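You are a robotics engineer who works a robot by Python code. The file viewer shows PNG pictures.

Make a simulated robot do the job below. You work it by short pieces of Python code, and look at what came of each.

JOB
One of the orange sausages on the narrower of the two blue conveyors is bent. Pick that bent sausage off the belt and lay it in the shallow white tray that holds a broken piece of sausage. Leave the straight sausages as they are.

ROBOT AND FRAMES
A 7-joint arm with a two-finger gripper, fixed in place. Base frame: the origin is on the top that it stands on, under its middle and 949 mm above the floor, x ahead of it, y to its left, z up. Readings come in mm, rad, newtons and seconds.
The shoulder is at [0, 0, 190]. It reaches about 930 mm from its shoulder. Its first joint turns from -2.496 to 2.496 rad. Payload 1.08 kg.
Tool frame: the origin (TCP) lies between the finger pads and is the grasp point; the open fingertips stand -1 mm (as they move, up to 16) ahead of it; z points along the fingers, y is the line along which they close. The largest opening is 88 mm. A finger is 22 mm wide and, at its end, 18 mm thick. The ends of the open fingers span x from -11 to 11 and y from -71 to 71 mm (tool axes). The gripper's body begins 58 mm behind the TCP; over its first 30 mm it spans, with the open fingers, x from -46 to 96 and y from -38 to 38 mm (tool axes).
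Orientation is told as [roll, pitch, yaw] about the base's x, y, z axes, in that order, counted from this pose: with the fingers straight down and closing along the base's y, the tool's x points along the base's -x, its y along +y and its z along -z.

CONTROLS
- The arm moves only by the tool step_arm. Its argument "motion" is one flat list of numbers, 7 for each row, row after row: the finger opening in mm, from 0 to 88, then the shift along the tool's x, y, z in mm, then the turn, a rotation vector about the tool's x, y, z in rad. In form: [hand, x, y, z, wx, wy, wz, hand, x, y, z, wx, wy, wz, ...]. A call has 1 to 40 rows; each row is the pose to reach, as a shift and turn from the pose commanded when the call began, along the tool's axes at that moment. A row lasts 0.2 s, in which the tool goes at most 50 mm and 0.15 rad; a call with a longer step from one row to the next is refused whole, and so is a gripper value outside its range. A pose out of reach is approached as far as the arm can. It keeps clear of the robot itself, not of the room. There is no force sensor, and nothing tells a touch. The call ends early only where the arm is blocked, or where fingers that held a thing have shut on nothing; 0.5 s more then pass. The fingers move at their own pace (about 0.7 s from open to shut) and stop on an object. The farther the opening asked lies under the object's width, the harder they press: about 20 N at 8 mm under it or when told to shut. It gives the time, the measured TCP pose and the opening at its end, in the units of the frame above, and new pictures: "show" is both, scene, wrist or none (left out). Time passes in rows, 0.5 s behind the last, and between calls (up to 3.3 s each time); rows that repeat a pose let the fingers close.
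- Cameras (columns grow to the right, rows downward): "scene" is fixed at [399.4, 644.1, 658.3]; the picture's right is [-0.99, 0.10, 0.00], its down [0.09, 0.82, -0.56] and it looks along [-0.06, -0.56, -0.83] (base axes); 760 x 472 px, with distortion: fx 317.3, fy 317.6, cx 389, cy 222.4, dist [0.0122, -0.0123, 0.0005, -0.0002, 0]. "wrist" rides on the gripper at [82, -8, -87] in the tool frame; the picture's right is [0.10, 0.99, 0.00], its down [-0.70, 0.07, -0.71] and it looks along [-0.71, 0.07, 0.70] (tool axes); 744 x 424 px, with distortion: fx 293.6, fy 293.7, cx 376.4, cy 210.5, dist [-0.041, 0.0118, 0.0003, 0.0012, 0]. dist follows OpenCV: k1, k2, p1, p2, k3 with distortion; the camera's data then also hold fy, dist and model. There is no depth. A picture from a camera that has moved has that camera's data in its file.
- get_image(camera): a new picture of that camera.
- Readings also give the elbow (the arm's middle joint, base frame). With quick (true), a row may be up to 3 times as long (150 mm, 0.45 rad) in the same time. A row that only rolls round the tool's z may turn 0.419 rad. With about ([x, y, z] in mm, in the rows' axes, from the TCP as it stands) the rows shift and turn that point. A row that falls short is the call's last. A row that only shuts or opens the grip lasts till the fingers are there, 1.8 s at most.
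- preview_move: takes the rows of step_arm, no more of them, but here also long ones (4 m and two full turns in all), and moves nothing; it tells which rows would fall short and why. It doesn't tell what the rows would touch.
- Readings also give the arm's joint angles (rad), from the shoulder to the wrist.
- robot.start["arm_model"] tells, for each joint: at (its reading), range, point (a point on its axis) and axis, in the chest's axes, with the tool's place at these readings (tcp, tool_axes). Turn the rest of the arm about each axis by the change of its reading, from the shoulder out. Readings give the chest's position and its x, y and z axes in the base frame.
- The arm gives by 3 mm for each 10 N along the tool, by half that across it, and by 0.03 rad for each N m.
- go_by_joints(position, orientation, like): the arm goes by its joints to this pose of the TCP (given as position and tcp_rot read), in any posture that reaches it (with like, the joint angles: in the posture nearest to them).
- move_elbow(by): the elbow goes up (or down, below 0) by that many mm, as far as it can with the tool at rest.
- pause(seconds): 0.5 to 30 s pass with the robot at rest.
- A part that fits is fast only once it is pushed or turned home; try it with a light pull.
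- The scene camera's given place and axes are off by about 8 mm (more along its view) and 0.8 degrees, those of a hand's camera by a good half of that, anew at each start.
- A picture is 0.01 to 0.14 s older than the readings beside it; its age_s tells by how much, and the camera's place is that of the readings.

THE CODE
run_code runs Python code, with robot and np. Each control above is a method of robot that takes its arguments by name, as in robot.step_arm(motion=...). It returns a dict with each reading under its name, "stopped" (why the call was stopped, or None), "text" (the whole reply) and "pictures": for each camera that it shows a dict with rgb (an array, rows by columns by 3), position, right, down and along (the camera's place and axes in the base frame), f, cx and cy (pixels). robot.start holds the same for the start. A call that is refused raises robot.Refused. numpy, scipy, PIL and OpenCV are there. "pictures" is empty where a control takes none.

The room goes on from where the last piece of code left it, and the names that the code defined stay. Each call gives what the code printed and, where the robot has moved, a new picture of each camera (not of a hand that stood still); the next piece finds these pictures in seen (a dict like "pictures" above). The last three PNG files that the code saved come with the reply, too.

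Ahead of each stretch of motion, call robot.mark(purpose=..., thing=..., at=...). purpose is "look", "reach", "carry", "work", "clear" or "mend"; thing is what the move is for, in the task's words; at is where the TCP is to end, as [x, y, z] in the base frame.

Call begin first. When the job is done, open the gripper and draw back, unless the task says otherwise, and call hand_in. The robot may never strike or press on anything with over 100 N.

Request:
begin()

```text
The code runs in /workdir/runs/start0.
time: 0.0
position: [377.7, 89.3, 319.1]
tcp_rot: [-0.001, -0.001, 0.0]
grip_width: 87.9
joint angles: [-0.213, 0.113, -0.017, 0.384, 0.033, 0.422, 0.215]
elbow: [210.6, 52.6, 613.7]
chest position: [1.1, 0.4, 274.6]
chest axes: [[1.0, 0.0, 0.0], [0.0, 1.0, 0.0], [0.0, 0.0, 1.0]]
at 0 s; pictures: scene, wrist
```

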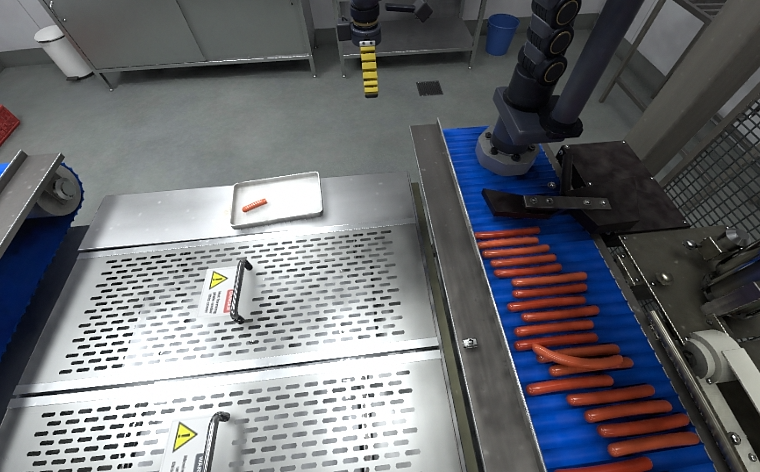

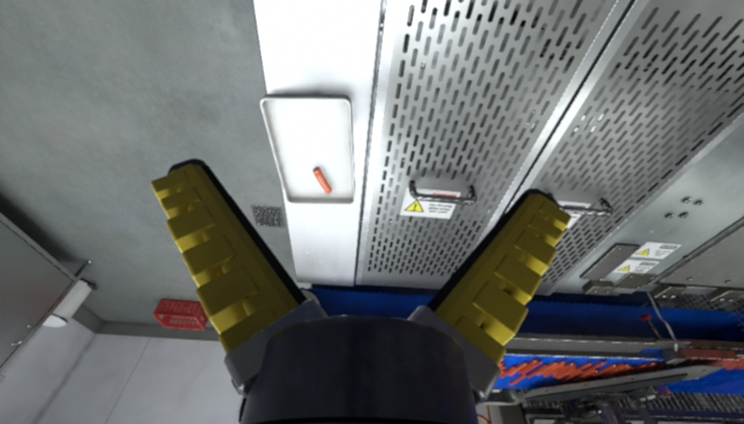

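```python
import numpy as np, cv2
from PIL import Image
s=robot.start
for k,v in s.items():
    if k!='pictures': print(k,v)
for c,p in s['pictures'].items():
    print(c,{k:v for k,v in p.items() if k!='rgb'})
im=s['pictures']['scene']['rgb']
def crop(im,x0,y0,x1,y1,sc,name):
    c=cv2.resize(im[y0:y1,x0:x1],None,fx=sc,fy=sc,interpolation=cv2.INTER_CUBIC)
    Image.fromarray(c).save(name)
crop(im,490,290,690,430,6,'a.png')
crop(im,400,0,760,472,2.5,'b.png')
crop(im,200,150,360,250,6,'c.png')
```

```text
stopped None
text time: 0.0
position: [377.7, 89.3, 319.1]
tcp_rot: [-0.001, -0.001, 0.0]
grip_width: 87.9
joint angles: [-0.213, 0.113, -0.017, 0.384, 0.033, 0.422, 0.215]
elbow: [210.6, 52.6, 613.7]
chest position: [1.1, 0.4, 274.6]
chest axes: [[1.0, 0.0, 0.0], [0.0, 1.0, 0.0], [0.0, 0.0, 1.0]]
time 0.0
position [377.7, 89.3, 319.1]
tcp_rot [-0.001, -0.001, 0.0]
grip_width 87.9
joint angles [-0.213, 0.113, -0.017, 0.384, 0.033, 0.422, 0.215]
elbow [210.6, 52.6, 613.7]
chest position [1.1, 0.4, 274.6]
chest axes [[1.0, 0.0, 0.0], [0.0, 1.0, 0.0], [0.0, 0.0, 1.0]]
arm_model {'at': [-0.21345, 0.11327, -0.0171, 0.38397, 0.03351, 0.42185, 0.21468], 'range': [[-2.46091, 2.46091], [-0.41888, 0.64577], [-0.62832, 0.62832], [-0.29671, 0.64577], [-2.86234, 2.86234], [-0.68068, 0.68068], [-3.00197, 3.00197]], 'point': [[0.0, 0.0, -85.0], [18.5, 4.0, 110.4], [54.8, 12.9, 216.1], [211.7, 52.8, 340.3], [264.0, 64.2, 323.4], [377.3, 88.9, 218.9], [377.3, 88.9, 158.9]], 'axis': [[0.0, 0.0, -1.0], [-0.6355, 2.9319, 0.0], [1.8428, 0.3994, -0.6667], [-0.8913, 3.8973, -0.1286], [0.9319, 0.2032, -0.3004], [-0.6393, 2.9311, -0.0004], [0.0002, -0.0001, -1.0]], 'slides': [False, False, False, False, False, False, False], 'tcp': [377.4, 88.9, 44.0], 'tool_axes': [[-1.0, 0.0, -0.0002], [0.0,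 1.0, -0.0001], [0.0002, -0.0001, -1.0]]}
scene {'position': array([399.4, 644.1, 658.3]), 'right': array([-0.9945,  0.1046,  0.    ]), 'down': array([ 0.0865,  0.8224, -0.5622]), 'along': array([-0.0588, -0.5591, -0.827 ]), 'f': 317.3, 'cx': 389.0, 'cy': 222.4, 'fy': 317.6, 'dist': array([ 0.0122, -0.0123,  0.0005, -0.0002,  0.    ]), 'model': 'radial', 'age_s': 0.02}
wrist {'position': array([295.4,  79.4, 405.9]), 'right': array([-1.038e-01,  9.946e-01,  6.000e-04]), 'down': array([0.7011, 0.0728, 0.7094]), 'along': array([ 0.7055,  0.0741, -0.7048]), 'f': 293.6, 'cx': 376.4, 'cy': 210.5, 'fy': 293.7, 'dist': array([-0.041 ,  0.0118,  0.0003,  0.0012,  0.    ]), 'model': 'radial', 'age_s': 0.034}
at 0 s; pictures: a.png, b.png, c.png
```

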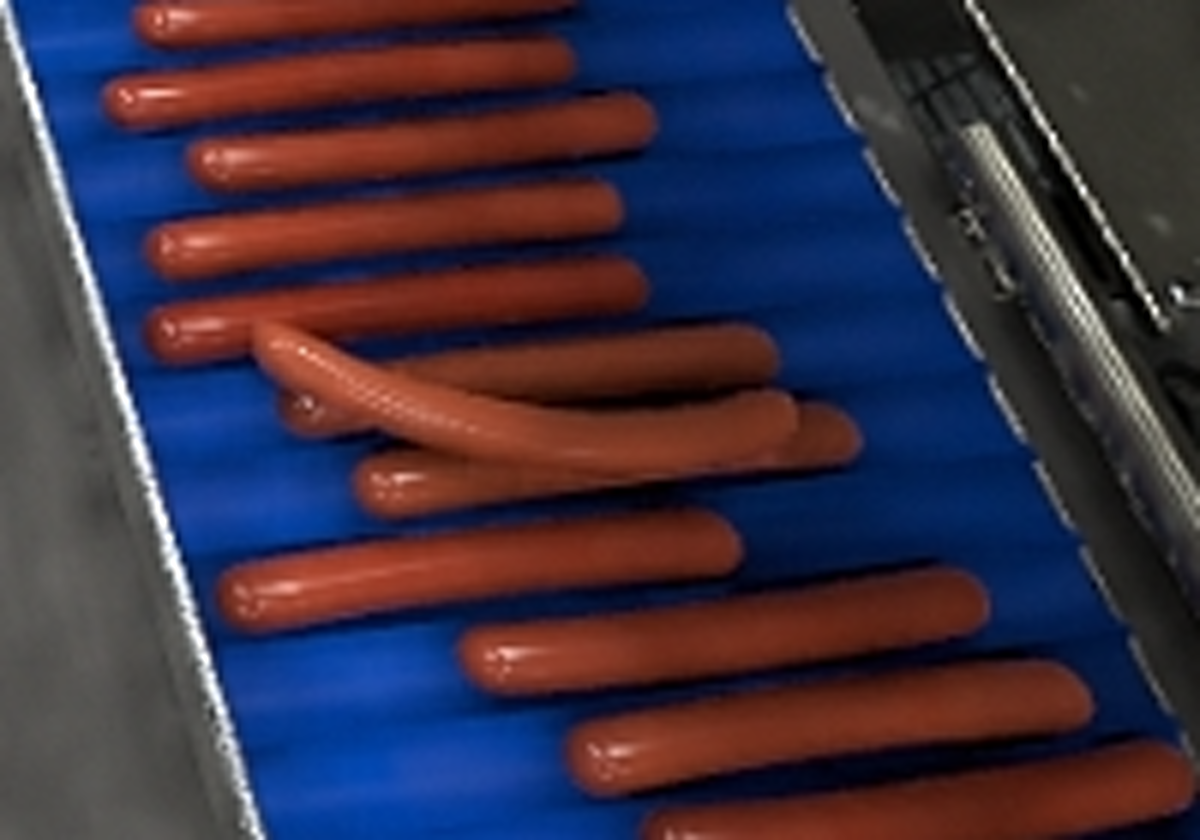

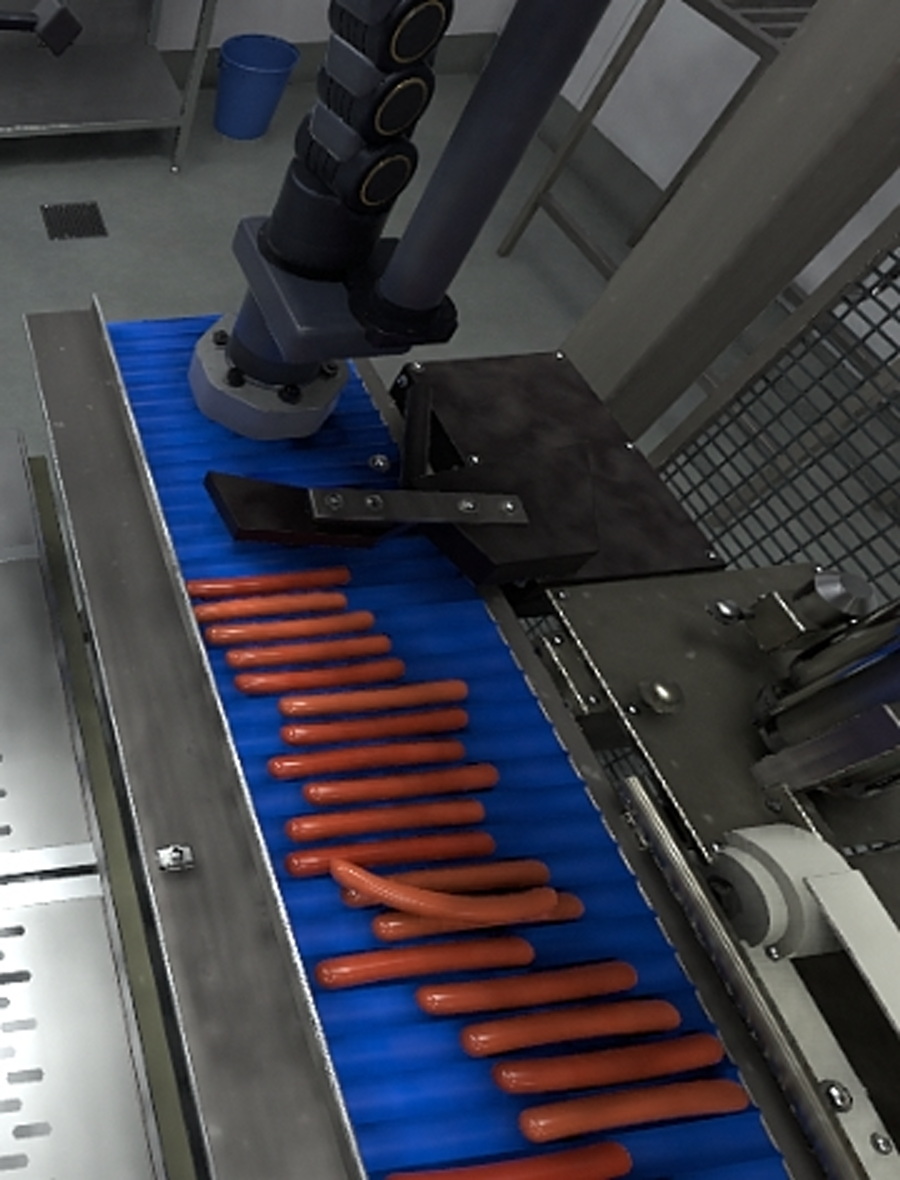

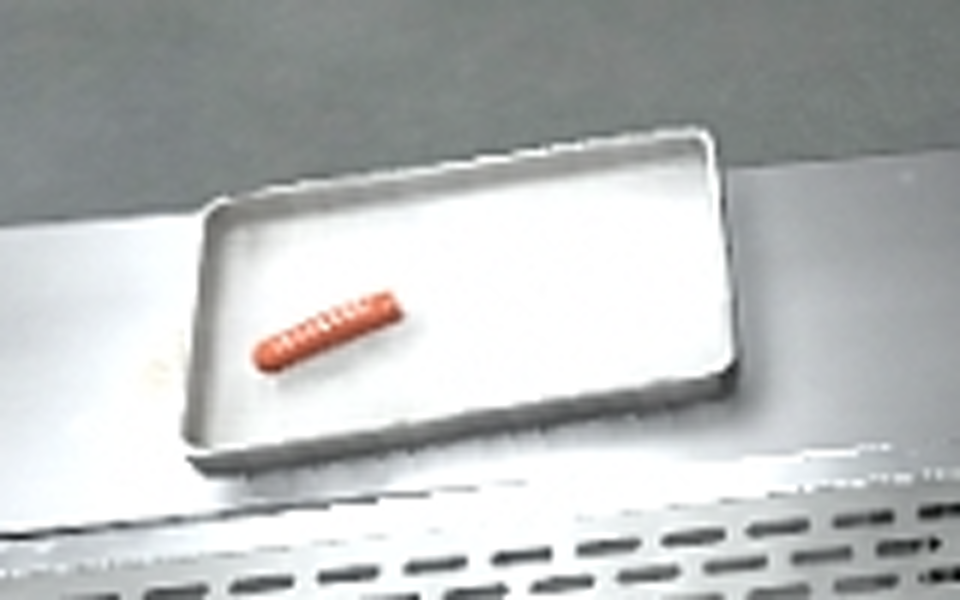

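```python
def K(p): return np.array([[p['f'],0,p['cx']],[0,p.get('fy',p['f']),p['cy']],[0,0,1.]])
def Rc(p): return np.array([p['right'],p['down'],p['along']]).T
def ray(p,u,v):
    n=cv2.undistortPoints(np.array([[[u,v]]],float),K(p),np.array(p['dist'],float))[0,0]
    d=Rc(p)@np.array([n[0],n[1],1]); return np.array(p['position'],float),d/np.linalg.norm(d)
def onz(p,u,v,z):
    o,d=ray(p,u,v); return o+d*(z-o[2])/d[2]
def proj(p,X):
    X=np.atleast_2d(np.array(X,float)); c=(X-p['position'])@Rc(p)
    return cv2.projectPoints(c,np.zeros(3),np.zeros(3),K(p),np.array(p['dist'],float))[0][:,0]
def tri(obs):
    A=np.zeros((3,3));b=np.zeros(3);rs=[]
    for p,u,v in obs:
        o,d=ray(p,u,v);M=np.eye(3)-np.outer(d,d);A+=M;b+=M@o;rs.append((o,M))
    X=np.linalg.solve(A,b);return X,[round(float(np.linalg.norm(M@(X-o))),1) for o,M in rs]
S0=s['pictures']['scene'];W0=s['pictures']['wrist']
np.set_printoptions(precision=3,suppress=True)
crop(W0['rgb'],240,80,380,220,6,'a.png')
for z in (40,20,0,-20,-40,-60,-100):
    print(z,onz(S0,490+270/6,290+340/6,z),onz(S0,490+550/6,290+438/6,z),onz(S0,490+780/6,290+415/6,z))
print(proj(S0,[[0,0,0],[0,0,190],s['position']]))
```

```text
40 [114.914 531.549  40.   ] [ 41.214 567.551  40.   ] [-31.194 568.747  40.   ]
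20 [105.711 527.909  20.   ] [ 29.628 565.075  20.   ] [-45.122 566.309  20.   ]
0 [ 96.509 524.268   0.   ] [ 18.041 562.599   0.   ] [-59.05  563.872   0.   ]
-20 [ 87.307 520.628 -20.   ] [  6.455 560.122 -20.   ] [-72.978 561.434 -20.   ]
-40 [ 78.105 516.987 -40.   ] [ -5.131 557.646 -40.   ] [-86.907 558.997 -40.   ]
-60 [ 68.903 513.346 -60.   ] [-16.717 555.17  -60.   ] [-100.835  556.56   -60.   ]
-100 [  50.498  506.065 -100.   ] [ -39.889  550.218 -100.   ] [-128.692  551.685 -100.   ]
[[501.917 155.888]
 [525.03   98.186]
 [369.418  78.721]]
at 0 s; pictures: a.png
```

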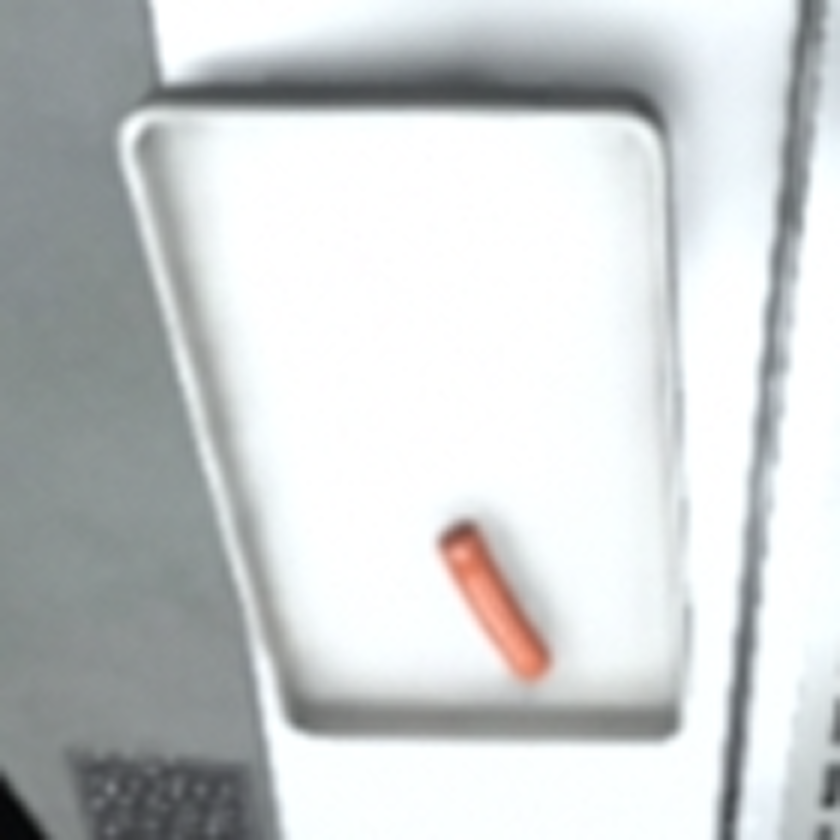

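```python
def cp(x0,y0,sc,X,Y): return (x0+(X+.5)/sc-.5,y0+(Y+.5)/sc-.5)
pairs={'FL':((210,207),(287,732)),'FR':((706,133),(129,119)),'NR':((733,366),(657,120)),'NL':((188,450),(680,738)),'tip':((266,358),(535,667)),'cut':((397,305),(456,535))}
for k,(a,b) in pairs.items():
    print(k,tri([(S0,*cp(200,150,6,*a)),(W0,*cp(240,80,6,*b))]))
print('warn',tri([(S0,217,279),(W0,414,207)]))
print('handle',tri([(S0,246,264),(W0,413,187)]), tri([(S0,239,319),(W0,471,191)]))
crop(S0['rgb'],320,0,460,110,7,'a.png')
crop(S0['rgb'],440,80,640,260,5,'b.png')
crop(W0['rgb'],0,0,744,424,2,'c.png')
```

```text
FL (array([ 828.905,  -93.228, -133.411]), [1.8, 1.8])
FR (array([ 558.643, -112.564, -125.866]), [2.8, 2.8])
NR (array([ 541.097,   53.138, -122.286]), [2.4, 2.4])
NL (array([ 809.784,   73.105, -127.414]), [2.0, 2.0])
tip (array([ 784.72 ,   11.733, -136.951]), [1.9, 1.9])
cut (array([ 722.066,  -18.424, -139.316]), [2.2, 2.2])
warn (array([ 828.96 ,  235.416, -149.387]), [0.9, 0.9])
handle (array([ 743.411,  212.629, -124.977]), [3.6, 3.6]) (array([ 744.647,  359.488, -133.241]), [0.8, 0.8])
at 0 s; pictures: a.png, b.png, c.png
```

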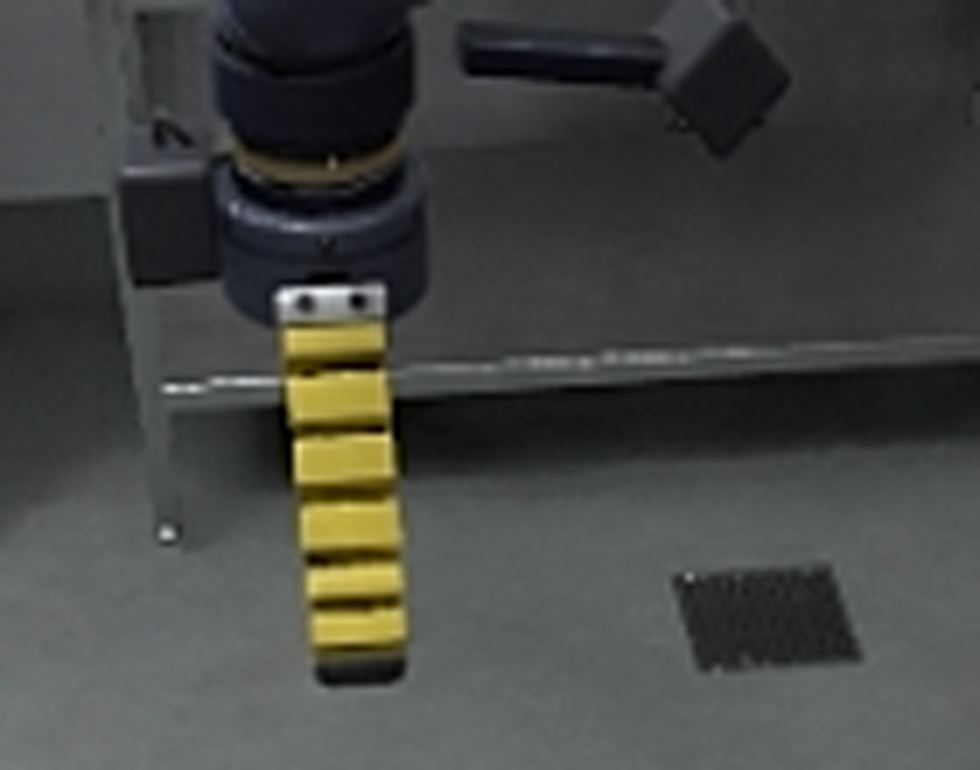

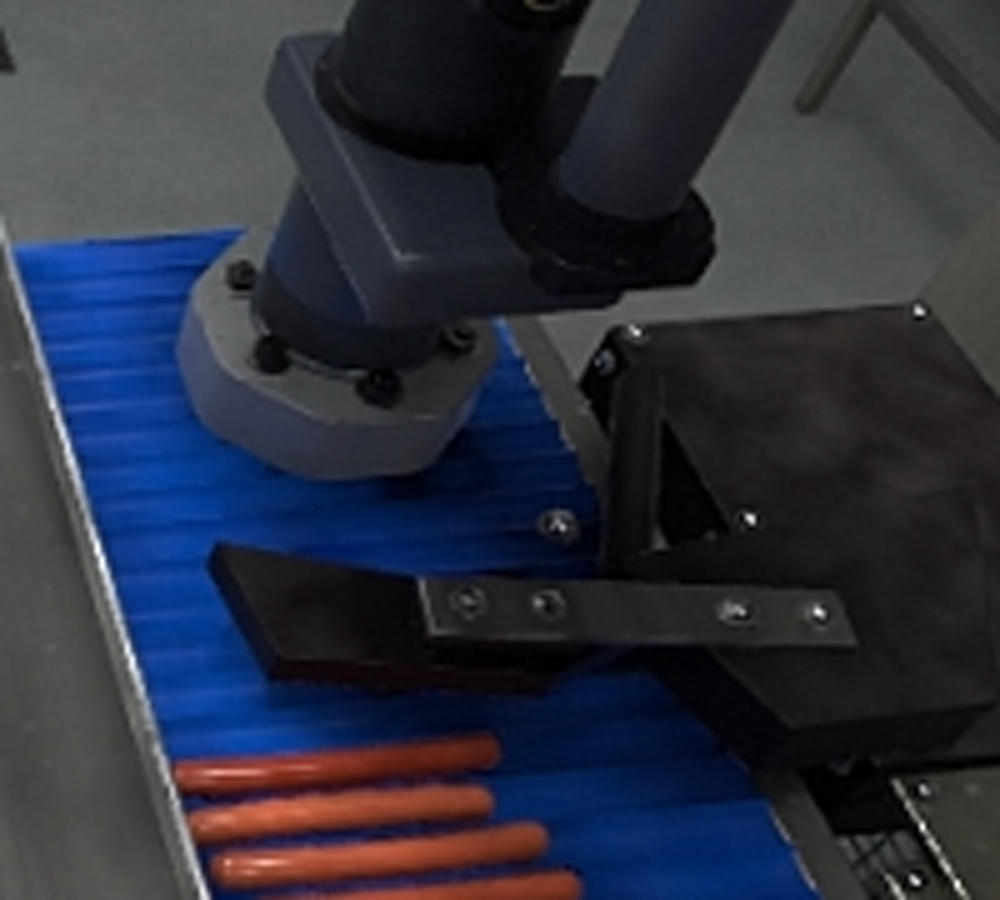

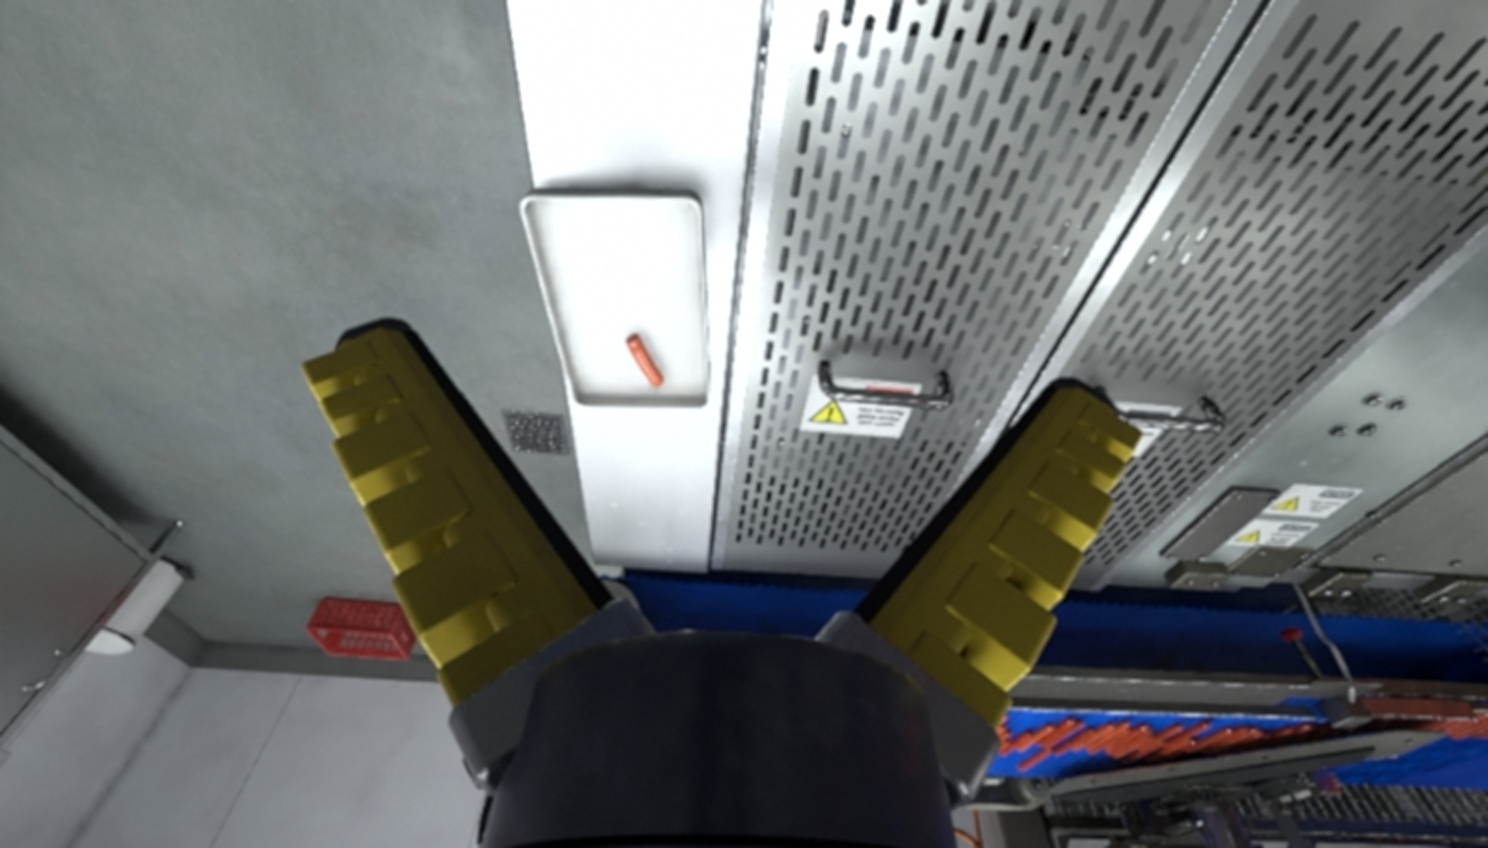

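```python
from scipy.spatial.transform import Rotation as Ro, Slerp
R0=np.diag([-1.,1,-1])
def Rt(rpy): return Ro.from_euler('xyz',rpy).as_matrix()@R0
cmd={'p':np.array([377.5,89.1,319.0]),'R':Rt([0,0,0]),'g':88}
def rows(poses):
    out=[]
    for g,p,R in poses:
        out+= [float(g)]+list(map(float,cmd['R'].T@(np.array(p)-cmd['p'])))+list(map(float,Ro.from_matrix(cmd['R'].T@R).as_rotvec()))
    return out
def do(poses,show='both'):
    r=robot.step_arm(motion=rows(poses),show=show)
    cmd['g'],cmd['p'],cmd['R']=poses[-1][0],np.array(poses[-1][1],float),poses[-1][2]
    print(r['text']);return r
r=robot.get_image(camera='scene');S1=r['pictures']['scene'];print(r['text'])
print(np.abs(S1['rgb'].astype(int)-S0['rgb'])[220:470,470:700].mean())
# top view of belt
def topview(p,z,x0,x1,y0,y1,sc,name=None,grid=20):
    xs=np.arange(x1,x0,-1/sc);ys=np.arange(y0,y1,1/sc)
    X,Y=np.meshgrid(xs,ys);P=np.stack([X.ravel(),Y.ravel(),np.full(X.size,z)],1)
    c=(P-p['position'])@Rc(p);x=c[:,0]/c[:,2];y=c[:,1]/c[:,2];r2=x*x+y*y;k1,k2,p1,p2,k3=p['dist']
    f=1+k1*r2+k2*r2*r2
    u=(x*f+2*p1*x*y+p2*(r2+2*x*x))*p['f']+p['cx'];v=(y*f+p1*(r2+2*y*y)+2*p2*x*y)*p['fy']+p['cy']
    u[c[:,2]<=0]=-99
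    im=cv2.remap(p['rgb'],u.reshape(X.shape).astype('f4'),v.reshape(X.shape).astype('f4'),cv2.INTER_CUBIC)
    if grid:
        ov=im.copy()
        for gx in range(int(np.ceil(x0/grid))*grid,int(x1)+1,grid):
            c_=int(round((x1-gx)*sc));cv2.line(ov,(c_,0),(c_,im.shape[0]),(0,255,0),1);cv2.putText(im,str(gx),(c_+2,12),0,.4,(255,255,0));cv2.putText(ov,str(gx),(c_+2,12),0,.4,(255,255,0))
        for gy in range(int(np.ceil(y0/grid))*grid,int(y1)+1,grid):
            c_=int(round((gy-y0)*sc));cv2.line(ov,(0,c_),(im.shape[1],c_),(0,255,0),1);cv2.putText(im,str(gy),(2,c_-2),0,.4,(255,255,0));cv2.putText(ov,str(gy),(2,c_-2),0,.4,(255,255,0))
        im=cv2.addWeighted(im,.75,ov,.25,0)
    if name: Image.fromarray(im).save(name)
    return im
topview(S1,24,-100,160,470,640,4.5,'a.png')
topview(S1,10,-350,300,100,750,1.5,'b.png',50)
def ease(t): return t*t*(3-2*t)
def line(p1,rpy1,g1,n,p0=None,R0_=None,g0=None):
    p0=cmd['p'] if p0 is None else np.array(p0,float);Ra=cmd['R'] if R0_ is None else R0_;g0=cmd['g'] if g0 is None else g0
    sl=Slerp([0,1],Ro.from_matrix([Ra,Rt(rpy1)]))
    return [(g0+(g1-g0)*ease(i/n),p0+(np.array(p1)-p0)*ease(i/n),sl(ease(i/n)).as_matrix()) for i in range(1,n+1)]
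P=line([32,562,140],[0,0,-0.25],40,20)
print(robot.preview_move(motion=rows(P))['text'])
```

```text
taken
0.8362724637681159
every row is in reach
at 0 s; pictures: scene, wrist, a.png, b.png
```

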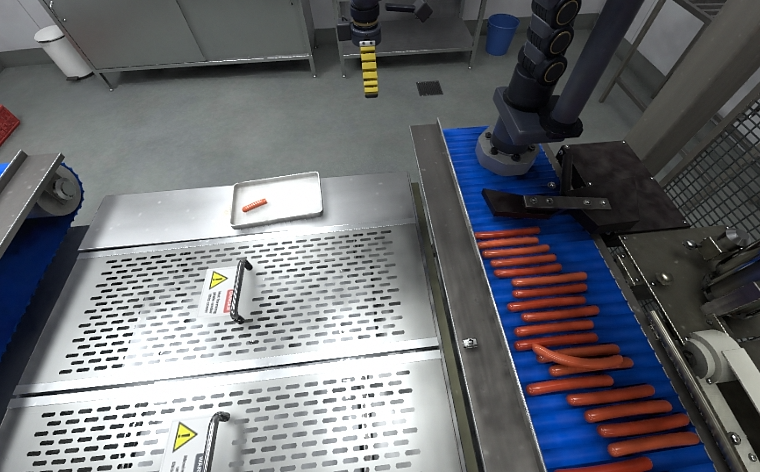

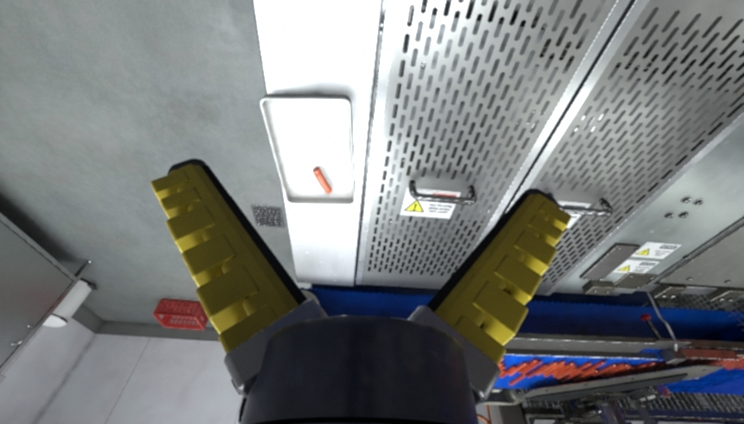

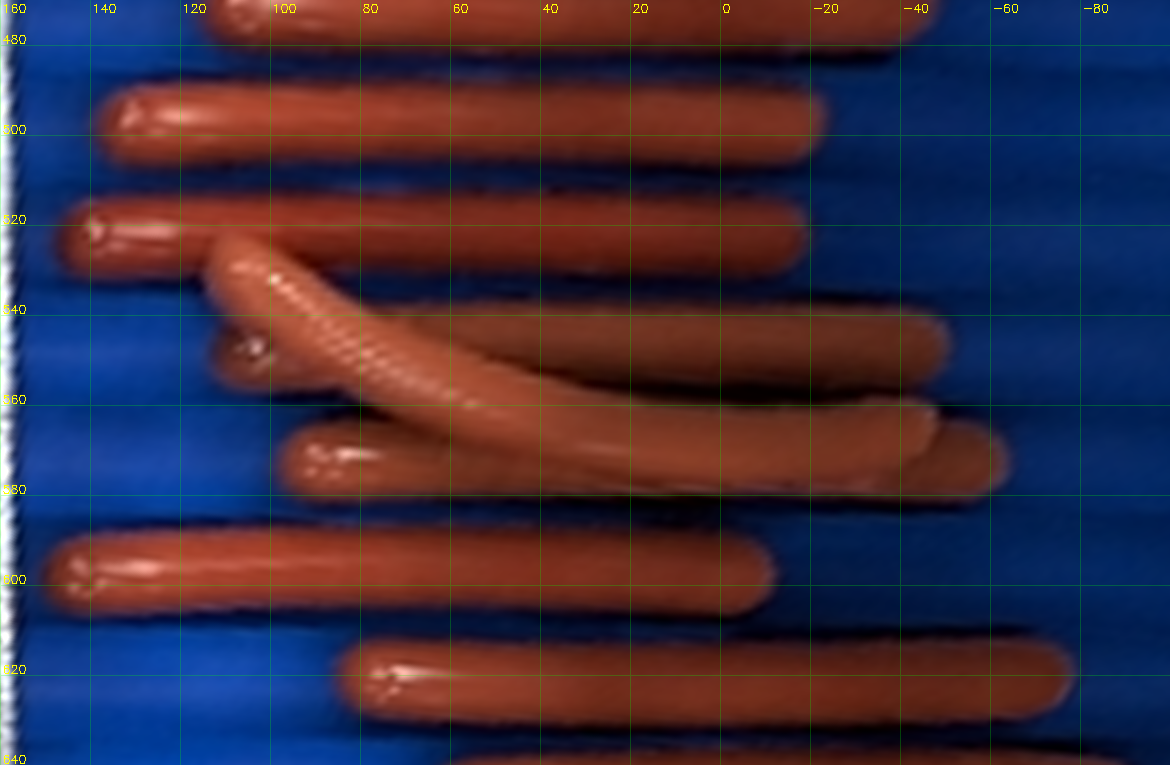

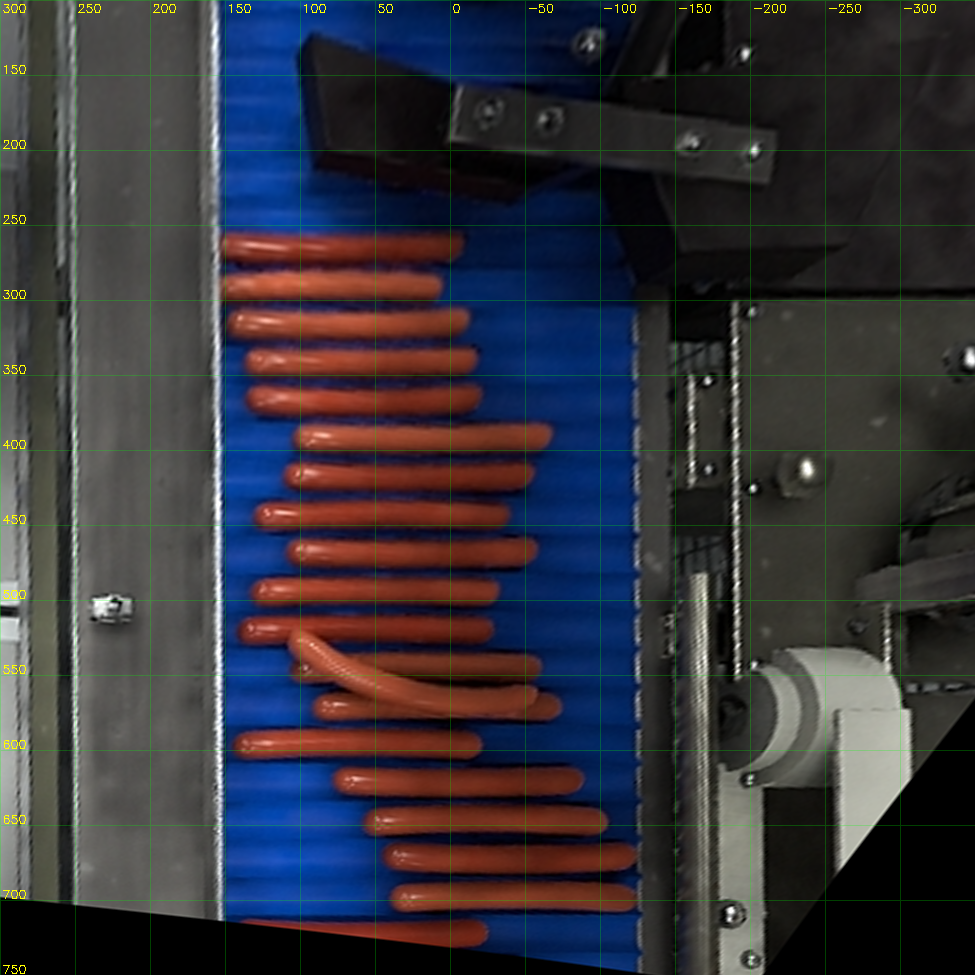

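```python
robot.mark(purpose='reach',thing='bent sausage',at=[32,562,125])
P=line([32,562,125],[0,0,-0.25],40,20)
print(max(np.linalg.norm(P[i+1][1]-P[i][1]) for i in range(19)))
r1=do(P)
W1=robot.get_image(camera='wrist')['pictures']['wrist'];S2=robot.get_image(camera='scene')['pictures']['scene']
crop(W1['rgb'],200,0,560,300,3.5,'a.png')
crop(S2['rgb'],490,250,760,440,4.5,'b.png')
print({k:v for k,v in W1.items() if k!='rgb'})
```

```text
46.11782169390977
time: 4.4
position: [31.0, 562.4, 124.0]
tcp_rot: [-0.003, -0.001, -0.247]
grip_width: 41.3
joint angles: [-0.993, 0.471, -0.353, 0.049, 0.103, 0.501, 1.932]
elbow: [52.9, 382.9, 383.6]
joints allow a turn about the tool's z of: [1.047, -4.887]
chest position: [1.1, 0.4, 274.6]
chest axes: [[1.0, 0.0, 0.0], [0.0, 1.0, 0.0], [0.0, 0.0, 1.0]]
{'position': array([-49.1, 574.5, 209.8]), 'right': array([ 0.144,  0.99 , -0.004]), 'down': array([ 0.697, -0.099,  0.71 ]), 'along': array([ 0.703, -0.105, -0.704]), 'f': 293.6, 'cx': 376.4, 'cy': 210.5, 'fy': 293.7, 'dist': array([-0.041,  0.012,  0.   ,  0.001,  0.   ]), 'model': 'radial', 'age_s': 0.03}
at 4 s; pictures: scene, wrist, a.png, b.png
```

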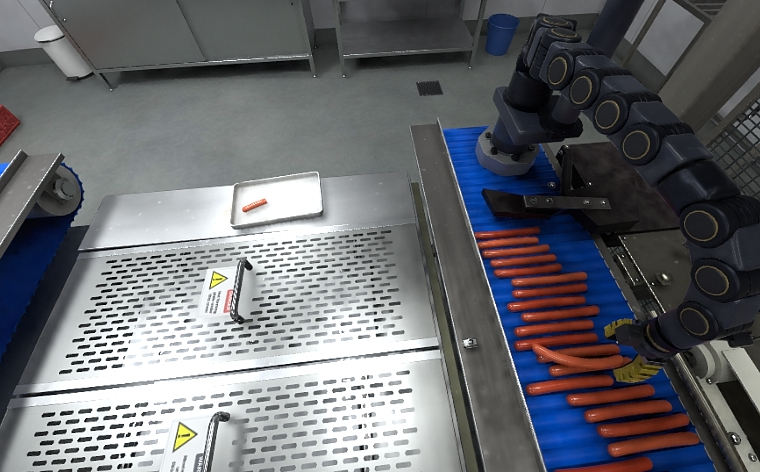

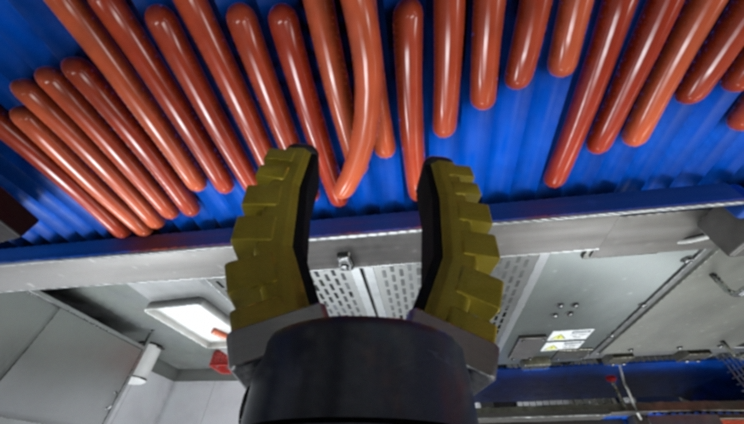

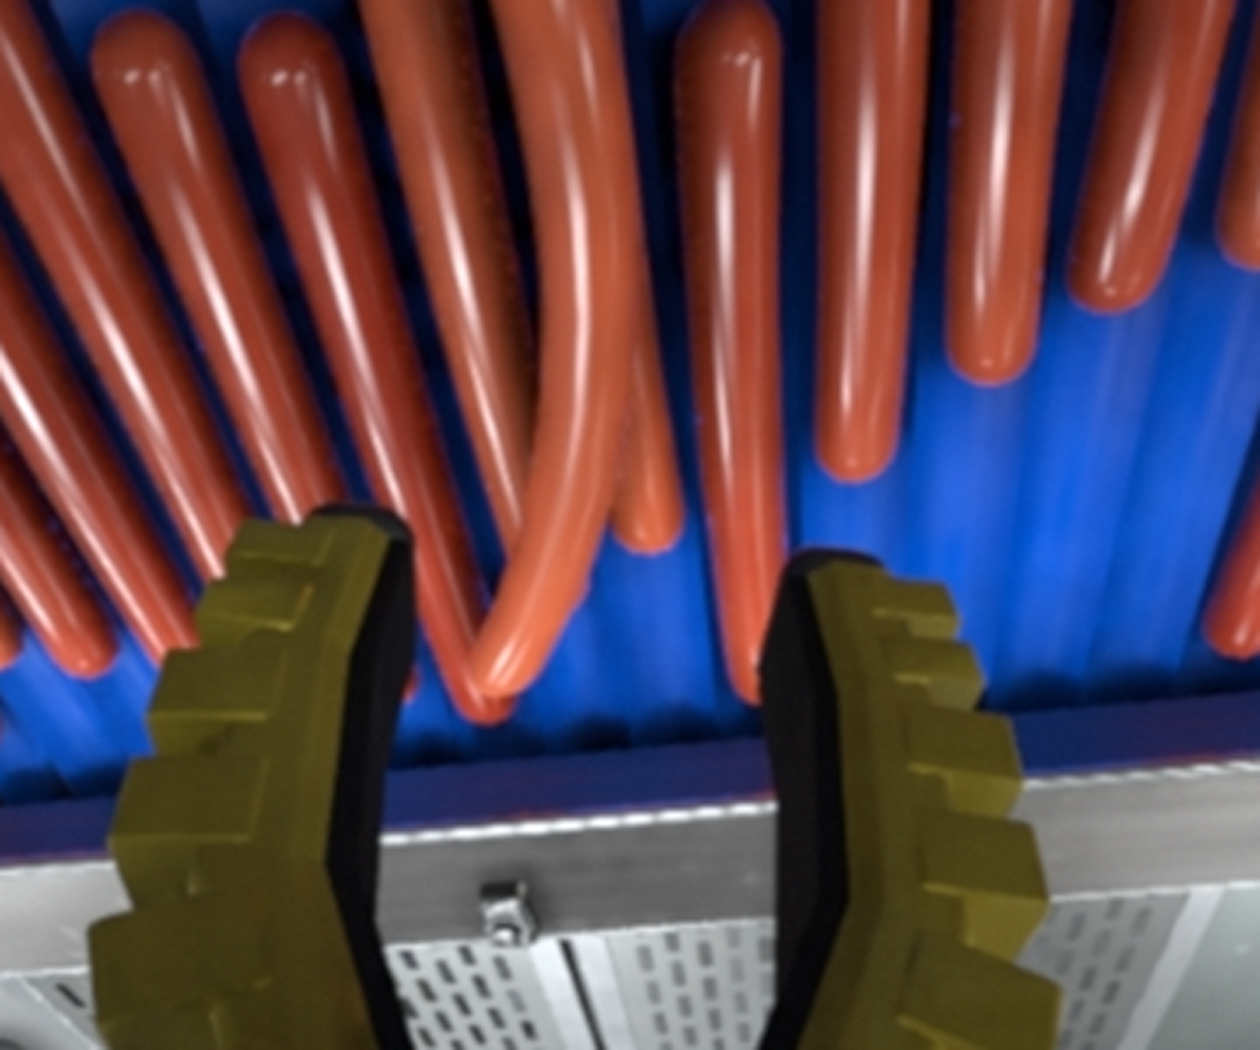

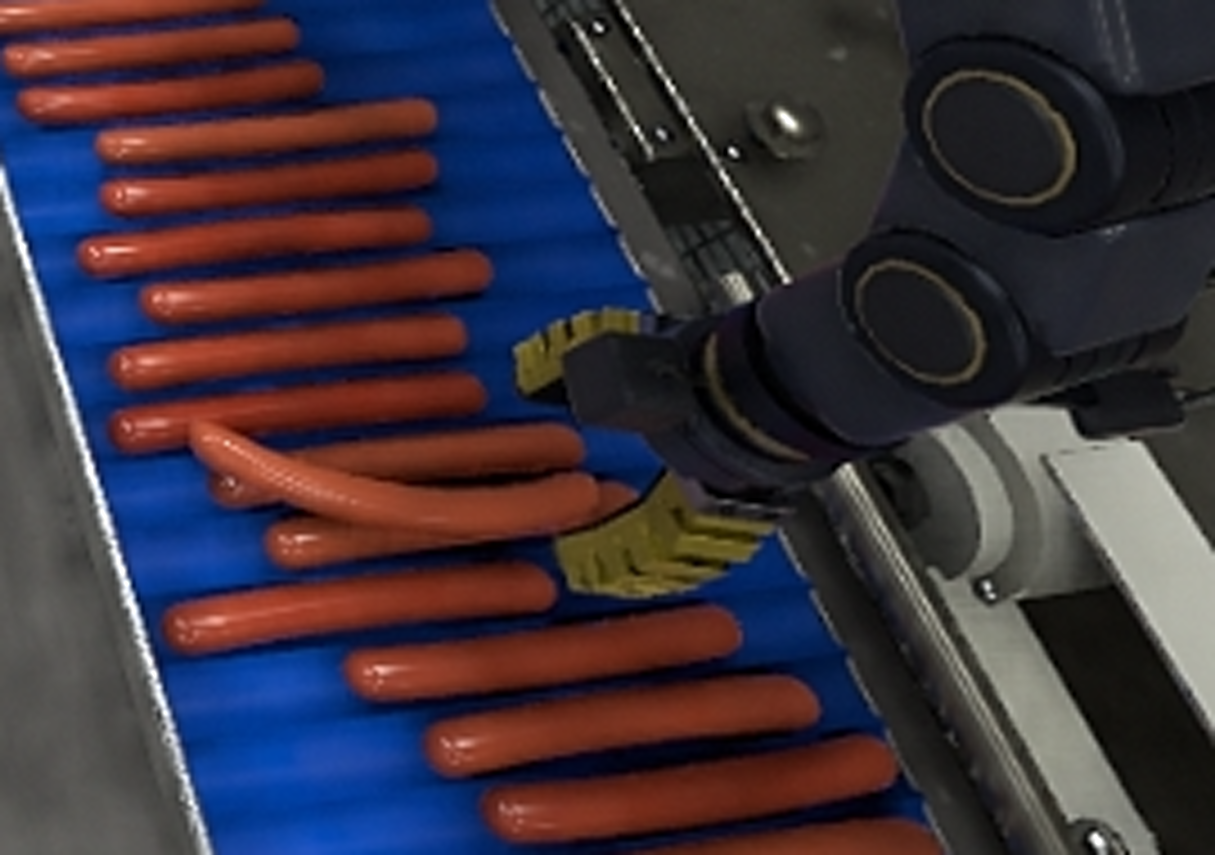

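```python
prs={'A-':((597,208),(143,62)),'B-':((622,286),(292,62)),'B+':((174,333),(487,695)),'D+':((385,487),(648,520)),'E-':((712,543),(729,55)),'F+':((494,660),(856,445)),'G+':((602,760),(991,342)),'bent+':((280,348),(503,668))}
for k,(a,b) in prs.items():
    print(k,tri([(S0,*cp(490,290,6,*a)),(W1,*cp(200,0,3.5,*b))]))
print('bolt',tri([(S0,471,342),(W1,*cp(200,0,3.5,507,915))]))
topview(W1,24,-40,160,480,640,5,'a.png')
crop(W1['rgb'],220,120,520,340,4.5,'b.png')
crop(S2['rgb'],590,305,680,395,10,'c.png')
Rn=Rt(r1['tcp_rot']);pn=np.array(r1['position'])
for z in (0,8,16):
    pts=[pn+Rn@np.array([x,y,z]) for y in (-20.6,20.6) for x in (11,0,-11)]
    print(z,(proj(W1,pts)-[220,120]+.5)*4.5,(proj(S2,pts)-[590,305]+.5)*10)
```

```text
A- (array([-21.425, 493.83 ,  15.099]), [2.9, 2.9])
B- (array([-17.753, 518.47 ,  14.988]), [3.3, 3.3])
B+ (array([130.526, 515.85 ,   8.291]), [3.7, 3.7])
D+ (array([ 81.43 , 566.35 ,   9.302]), [4.8, 4.8])
E- (array([ -8.966, 591.727,  13.418]), [5.7, 5.7])
F+ (array([ 68.711, 614.367,   8.779]), [6.0, 6.0])
G+ (array([ 48.955, 641.867,   8.245]), [6.7, 6.7])
bent+ (array([106.311, 527.227,  26.471]), [3.7, 3.7])
bolt (array([223.024, 501.247,  13.304]), [4.1, 4.1])
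0 [[469.302 250.122]
 [472.166 347.979]
 [474.773 433.685]
 [959.649 289.565]
 [930.804 382.511]
 [905.394 464.183]] [[269.828 318.133]
 [199.746 308.382]
 [129.82  298.631]
 [335.981 586.633]
 [262.813 576.126]
 [189.787 565.602]]
8 [[481.114 192.555]
 [483.035 289.46 ]
 [484.823 374.918]
 [947.443 231.48 ]
 [920.696 323.762]
 [896.987 405.385]] [[241.242 330.919]
 [172.064 321.261]
 [103.04  311.604]
 [305.3   596.507]
 [233.109 586.107]
 [161.061 575.69 ]]
16 [[491.843 140.471]
 [492.979 236.144]
 [494.075 321.045]
 [936.337 178.783]
 [911.438 270.111]
 [889.241 351.372]] [[213.359 343.385]
 [145.062 333.819]
 [ 76.92  324.254]
 [275.403 606.12 ]
 [204.164 595.824]
 [133.069 585.515]]
at 4 s; pictures: a.png, b.png, c.png
```

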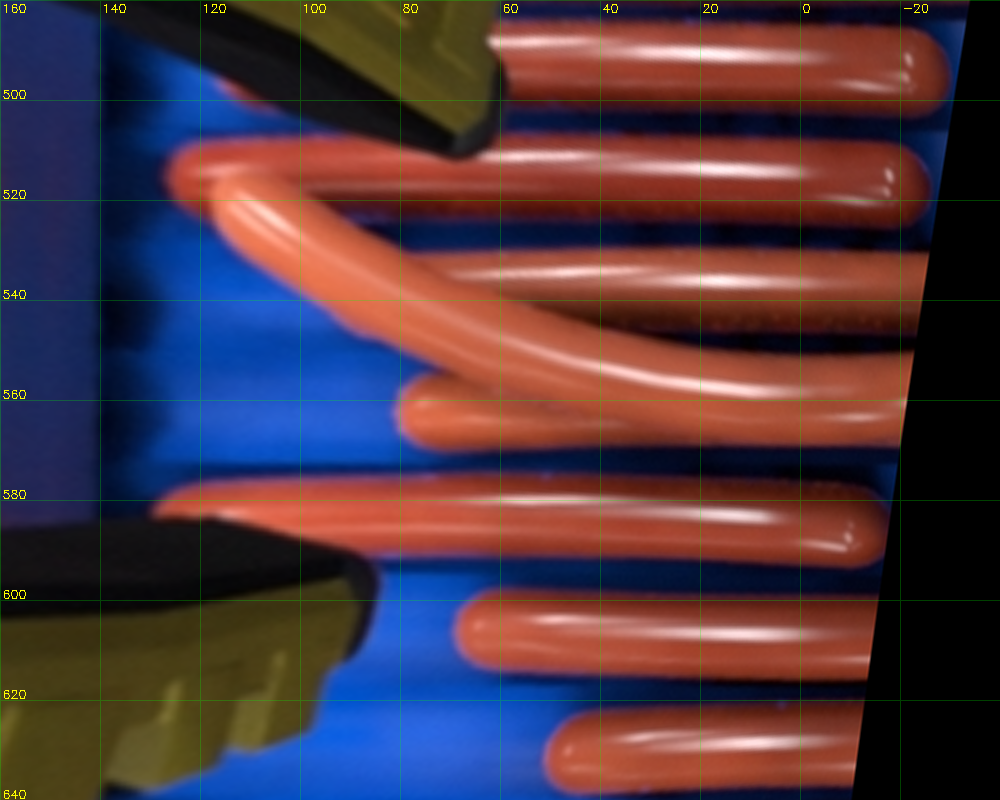

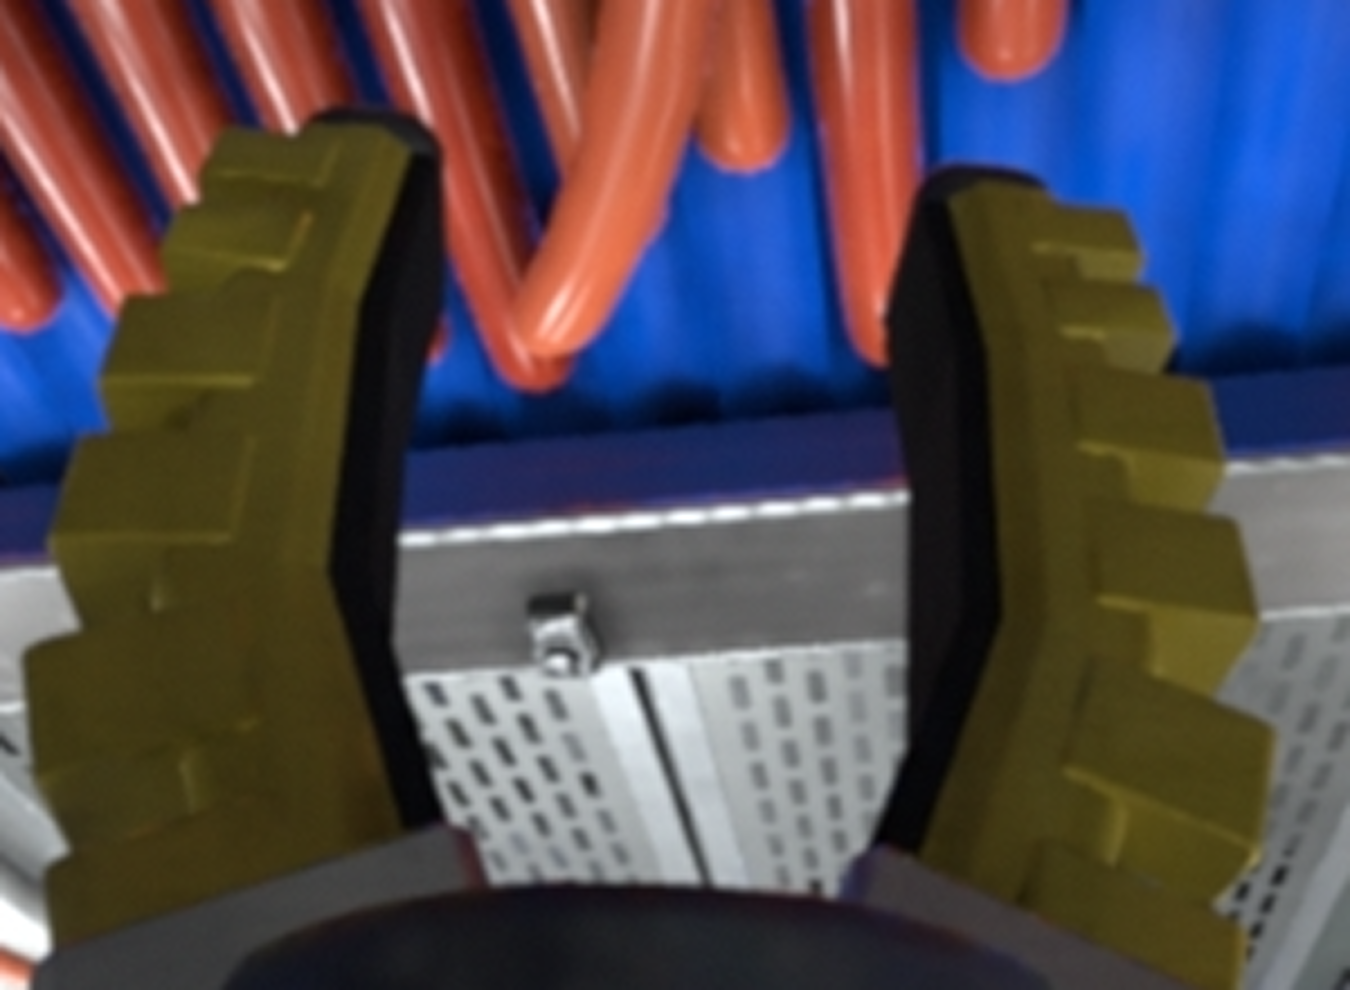

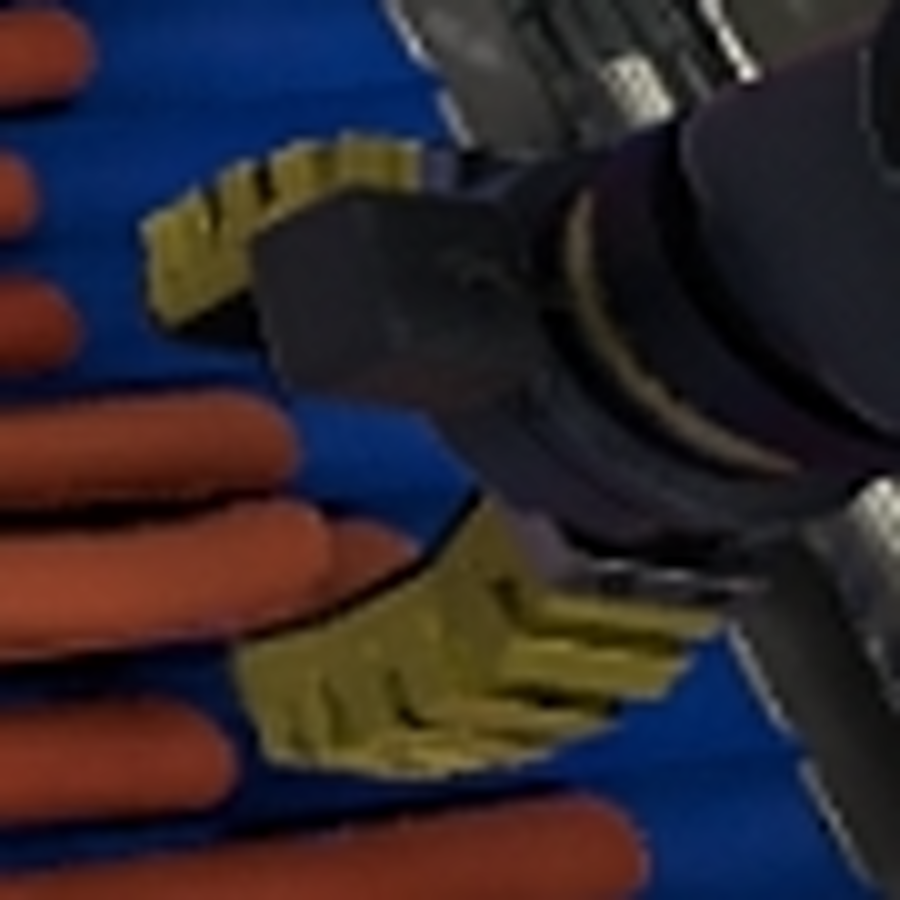

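```python
def gam(im,g=0.6): return (255*(im/255.)**g).astype('u1')
crop(gam(W1['rgb']),210,130,360,390,5,'a.png')
crop(gam(W1['rgb']),380,130,530,390,5,'b.png')
a=cv2.resize(gam(W0['rgb'])[150:400,140:340],None,fx=4,fy=4,interpolation=cv2.INTER_CUBIC)
b=cv2.resize(gam(W0['rgb'])[150:400,390:590],None,fx=4,fy=4,interpolation=cv2.INTER_CUBIC)
Image.fromarray(np.hstack([a,b])).save('c.png')
```

```text
at 4 s; pictures: a.png, b.png, c.png
```

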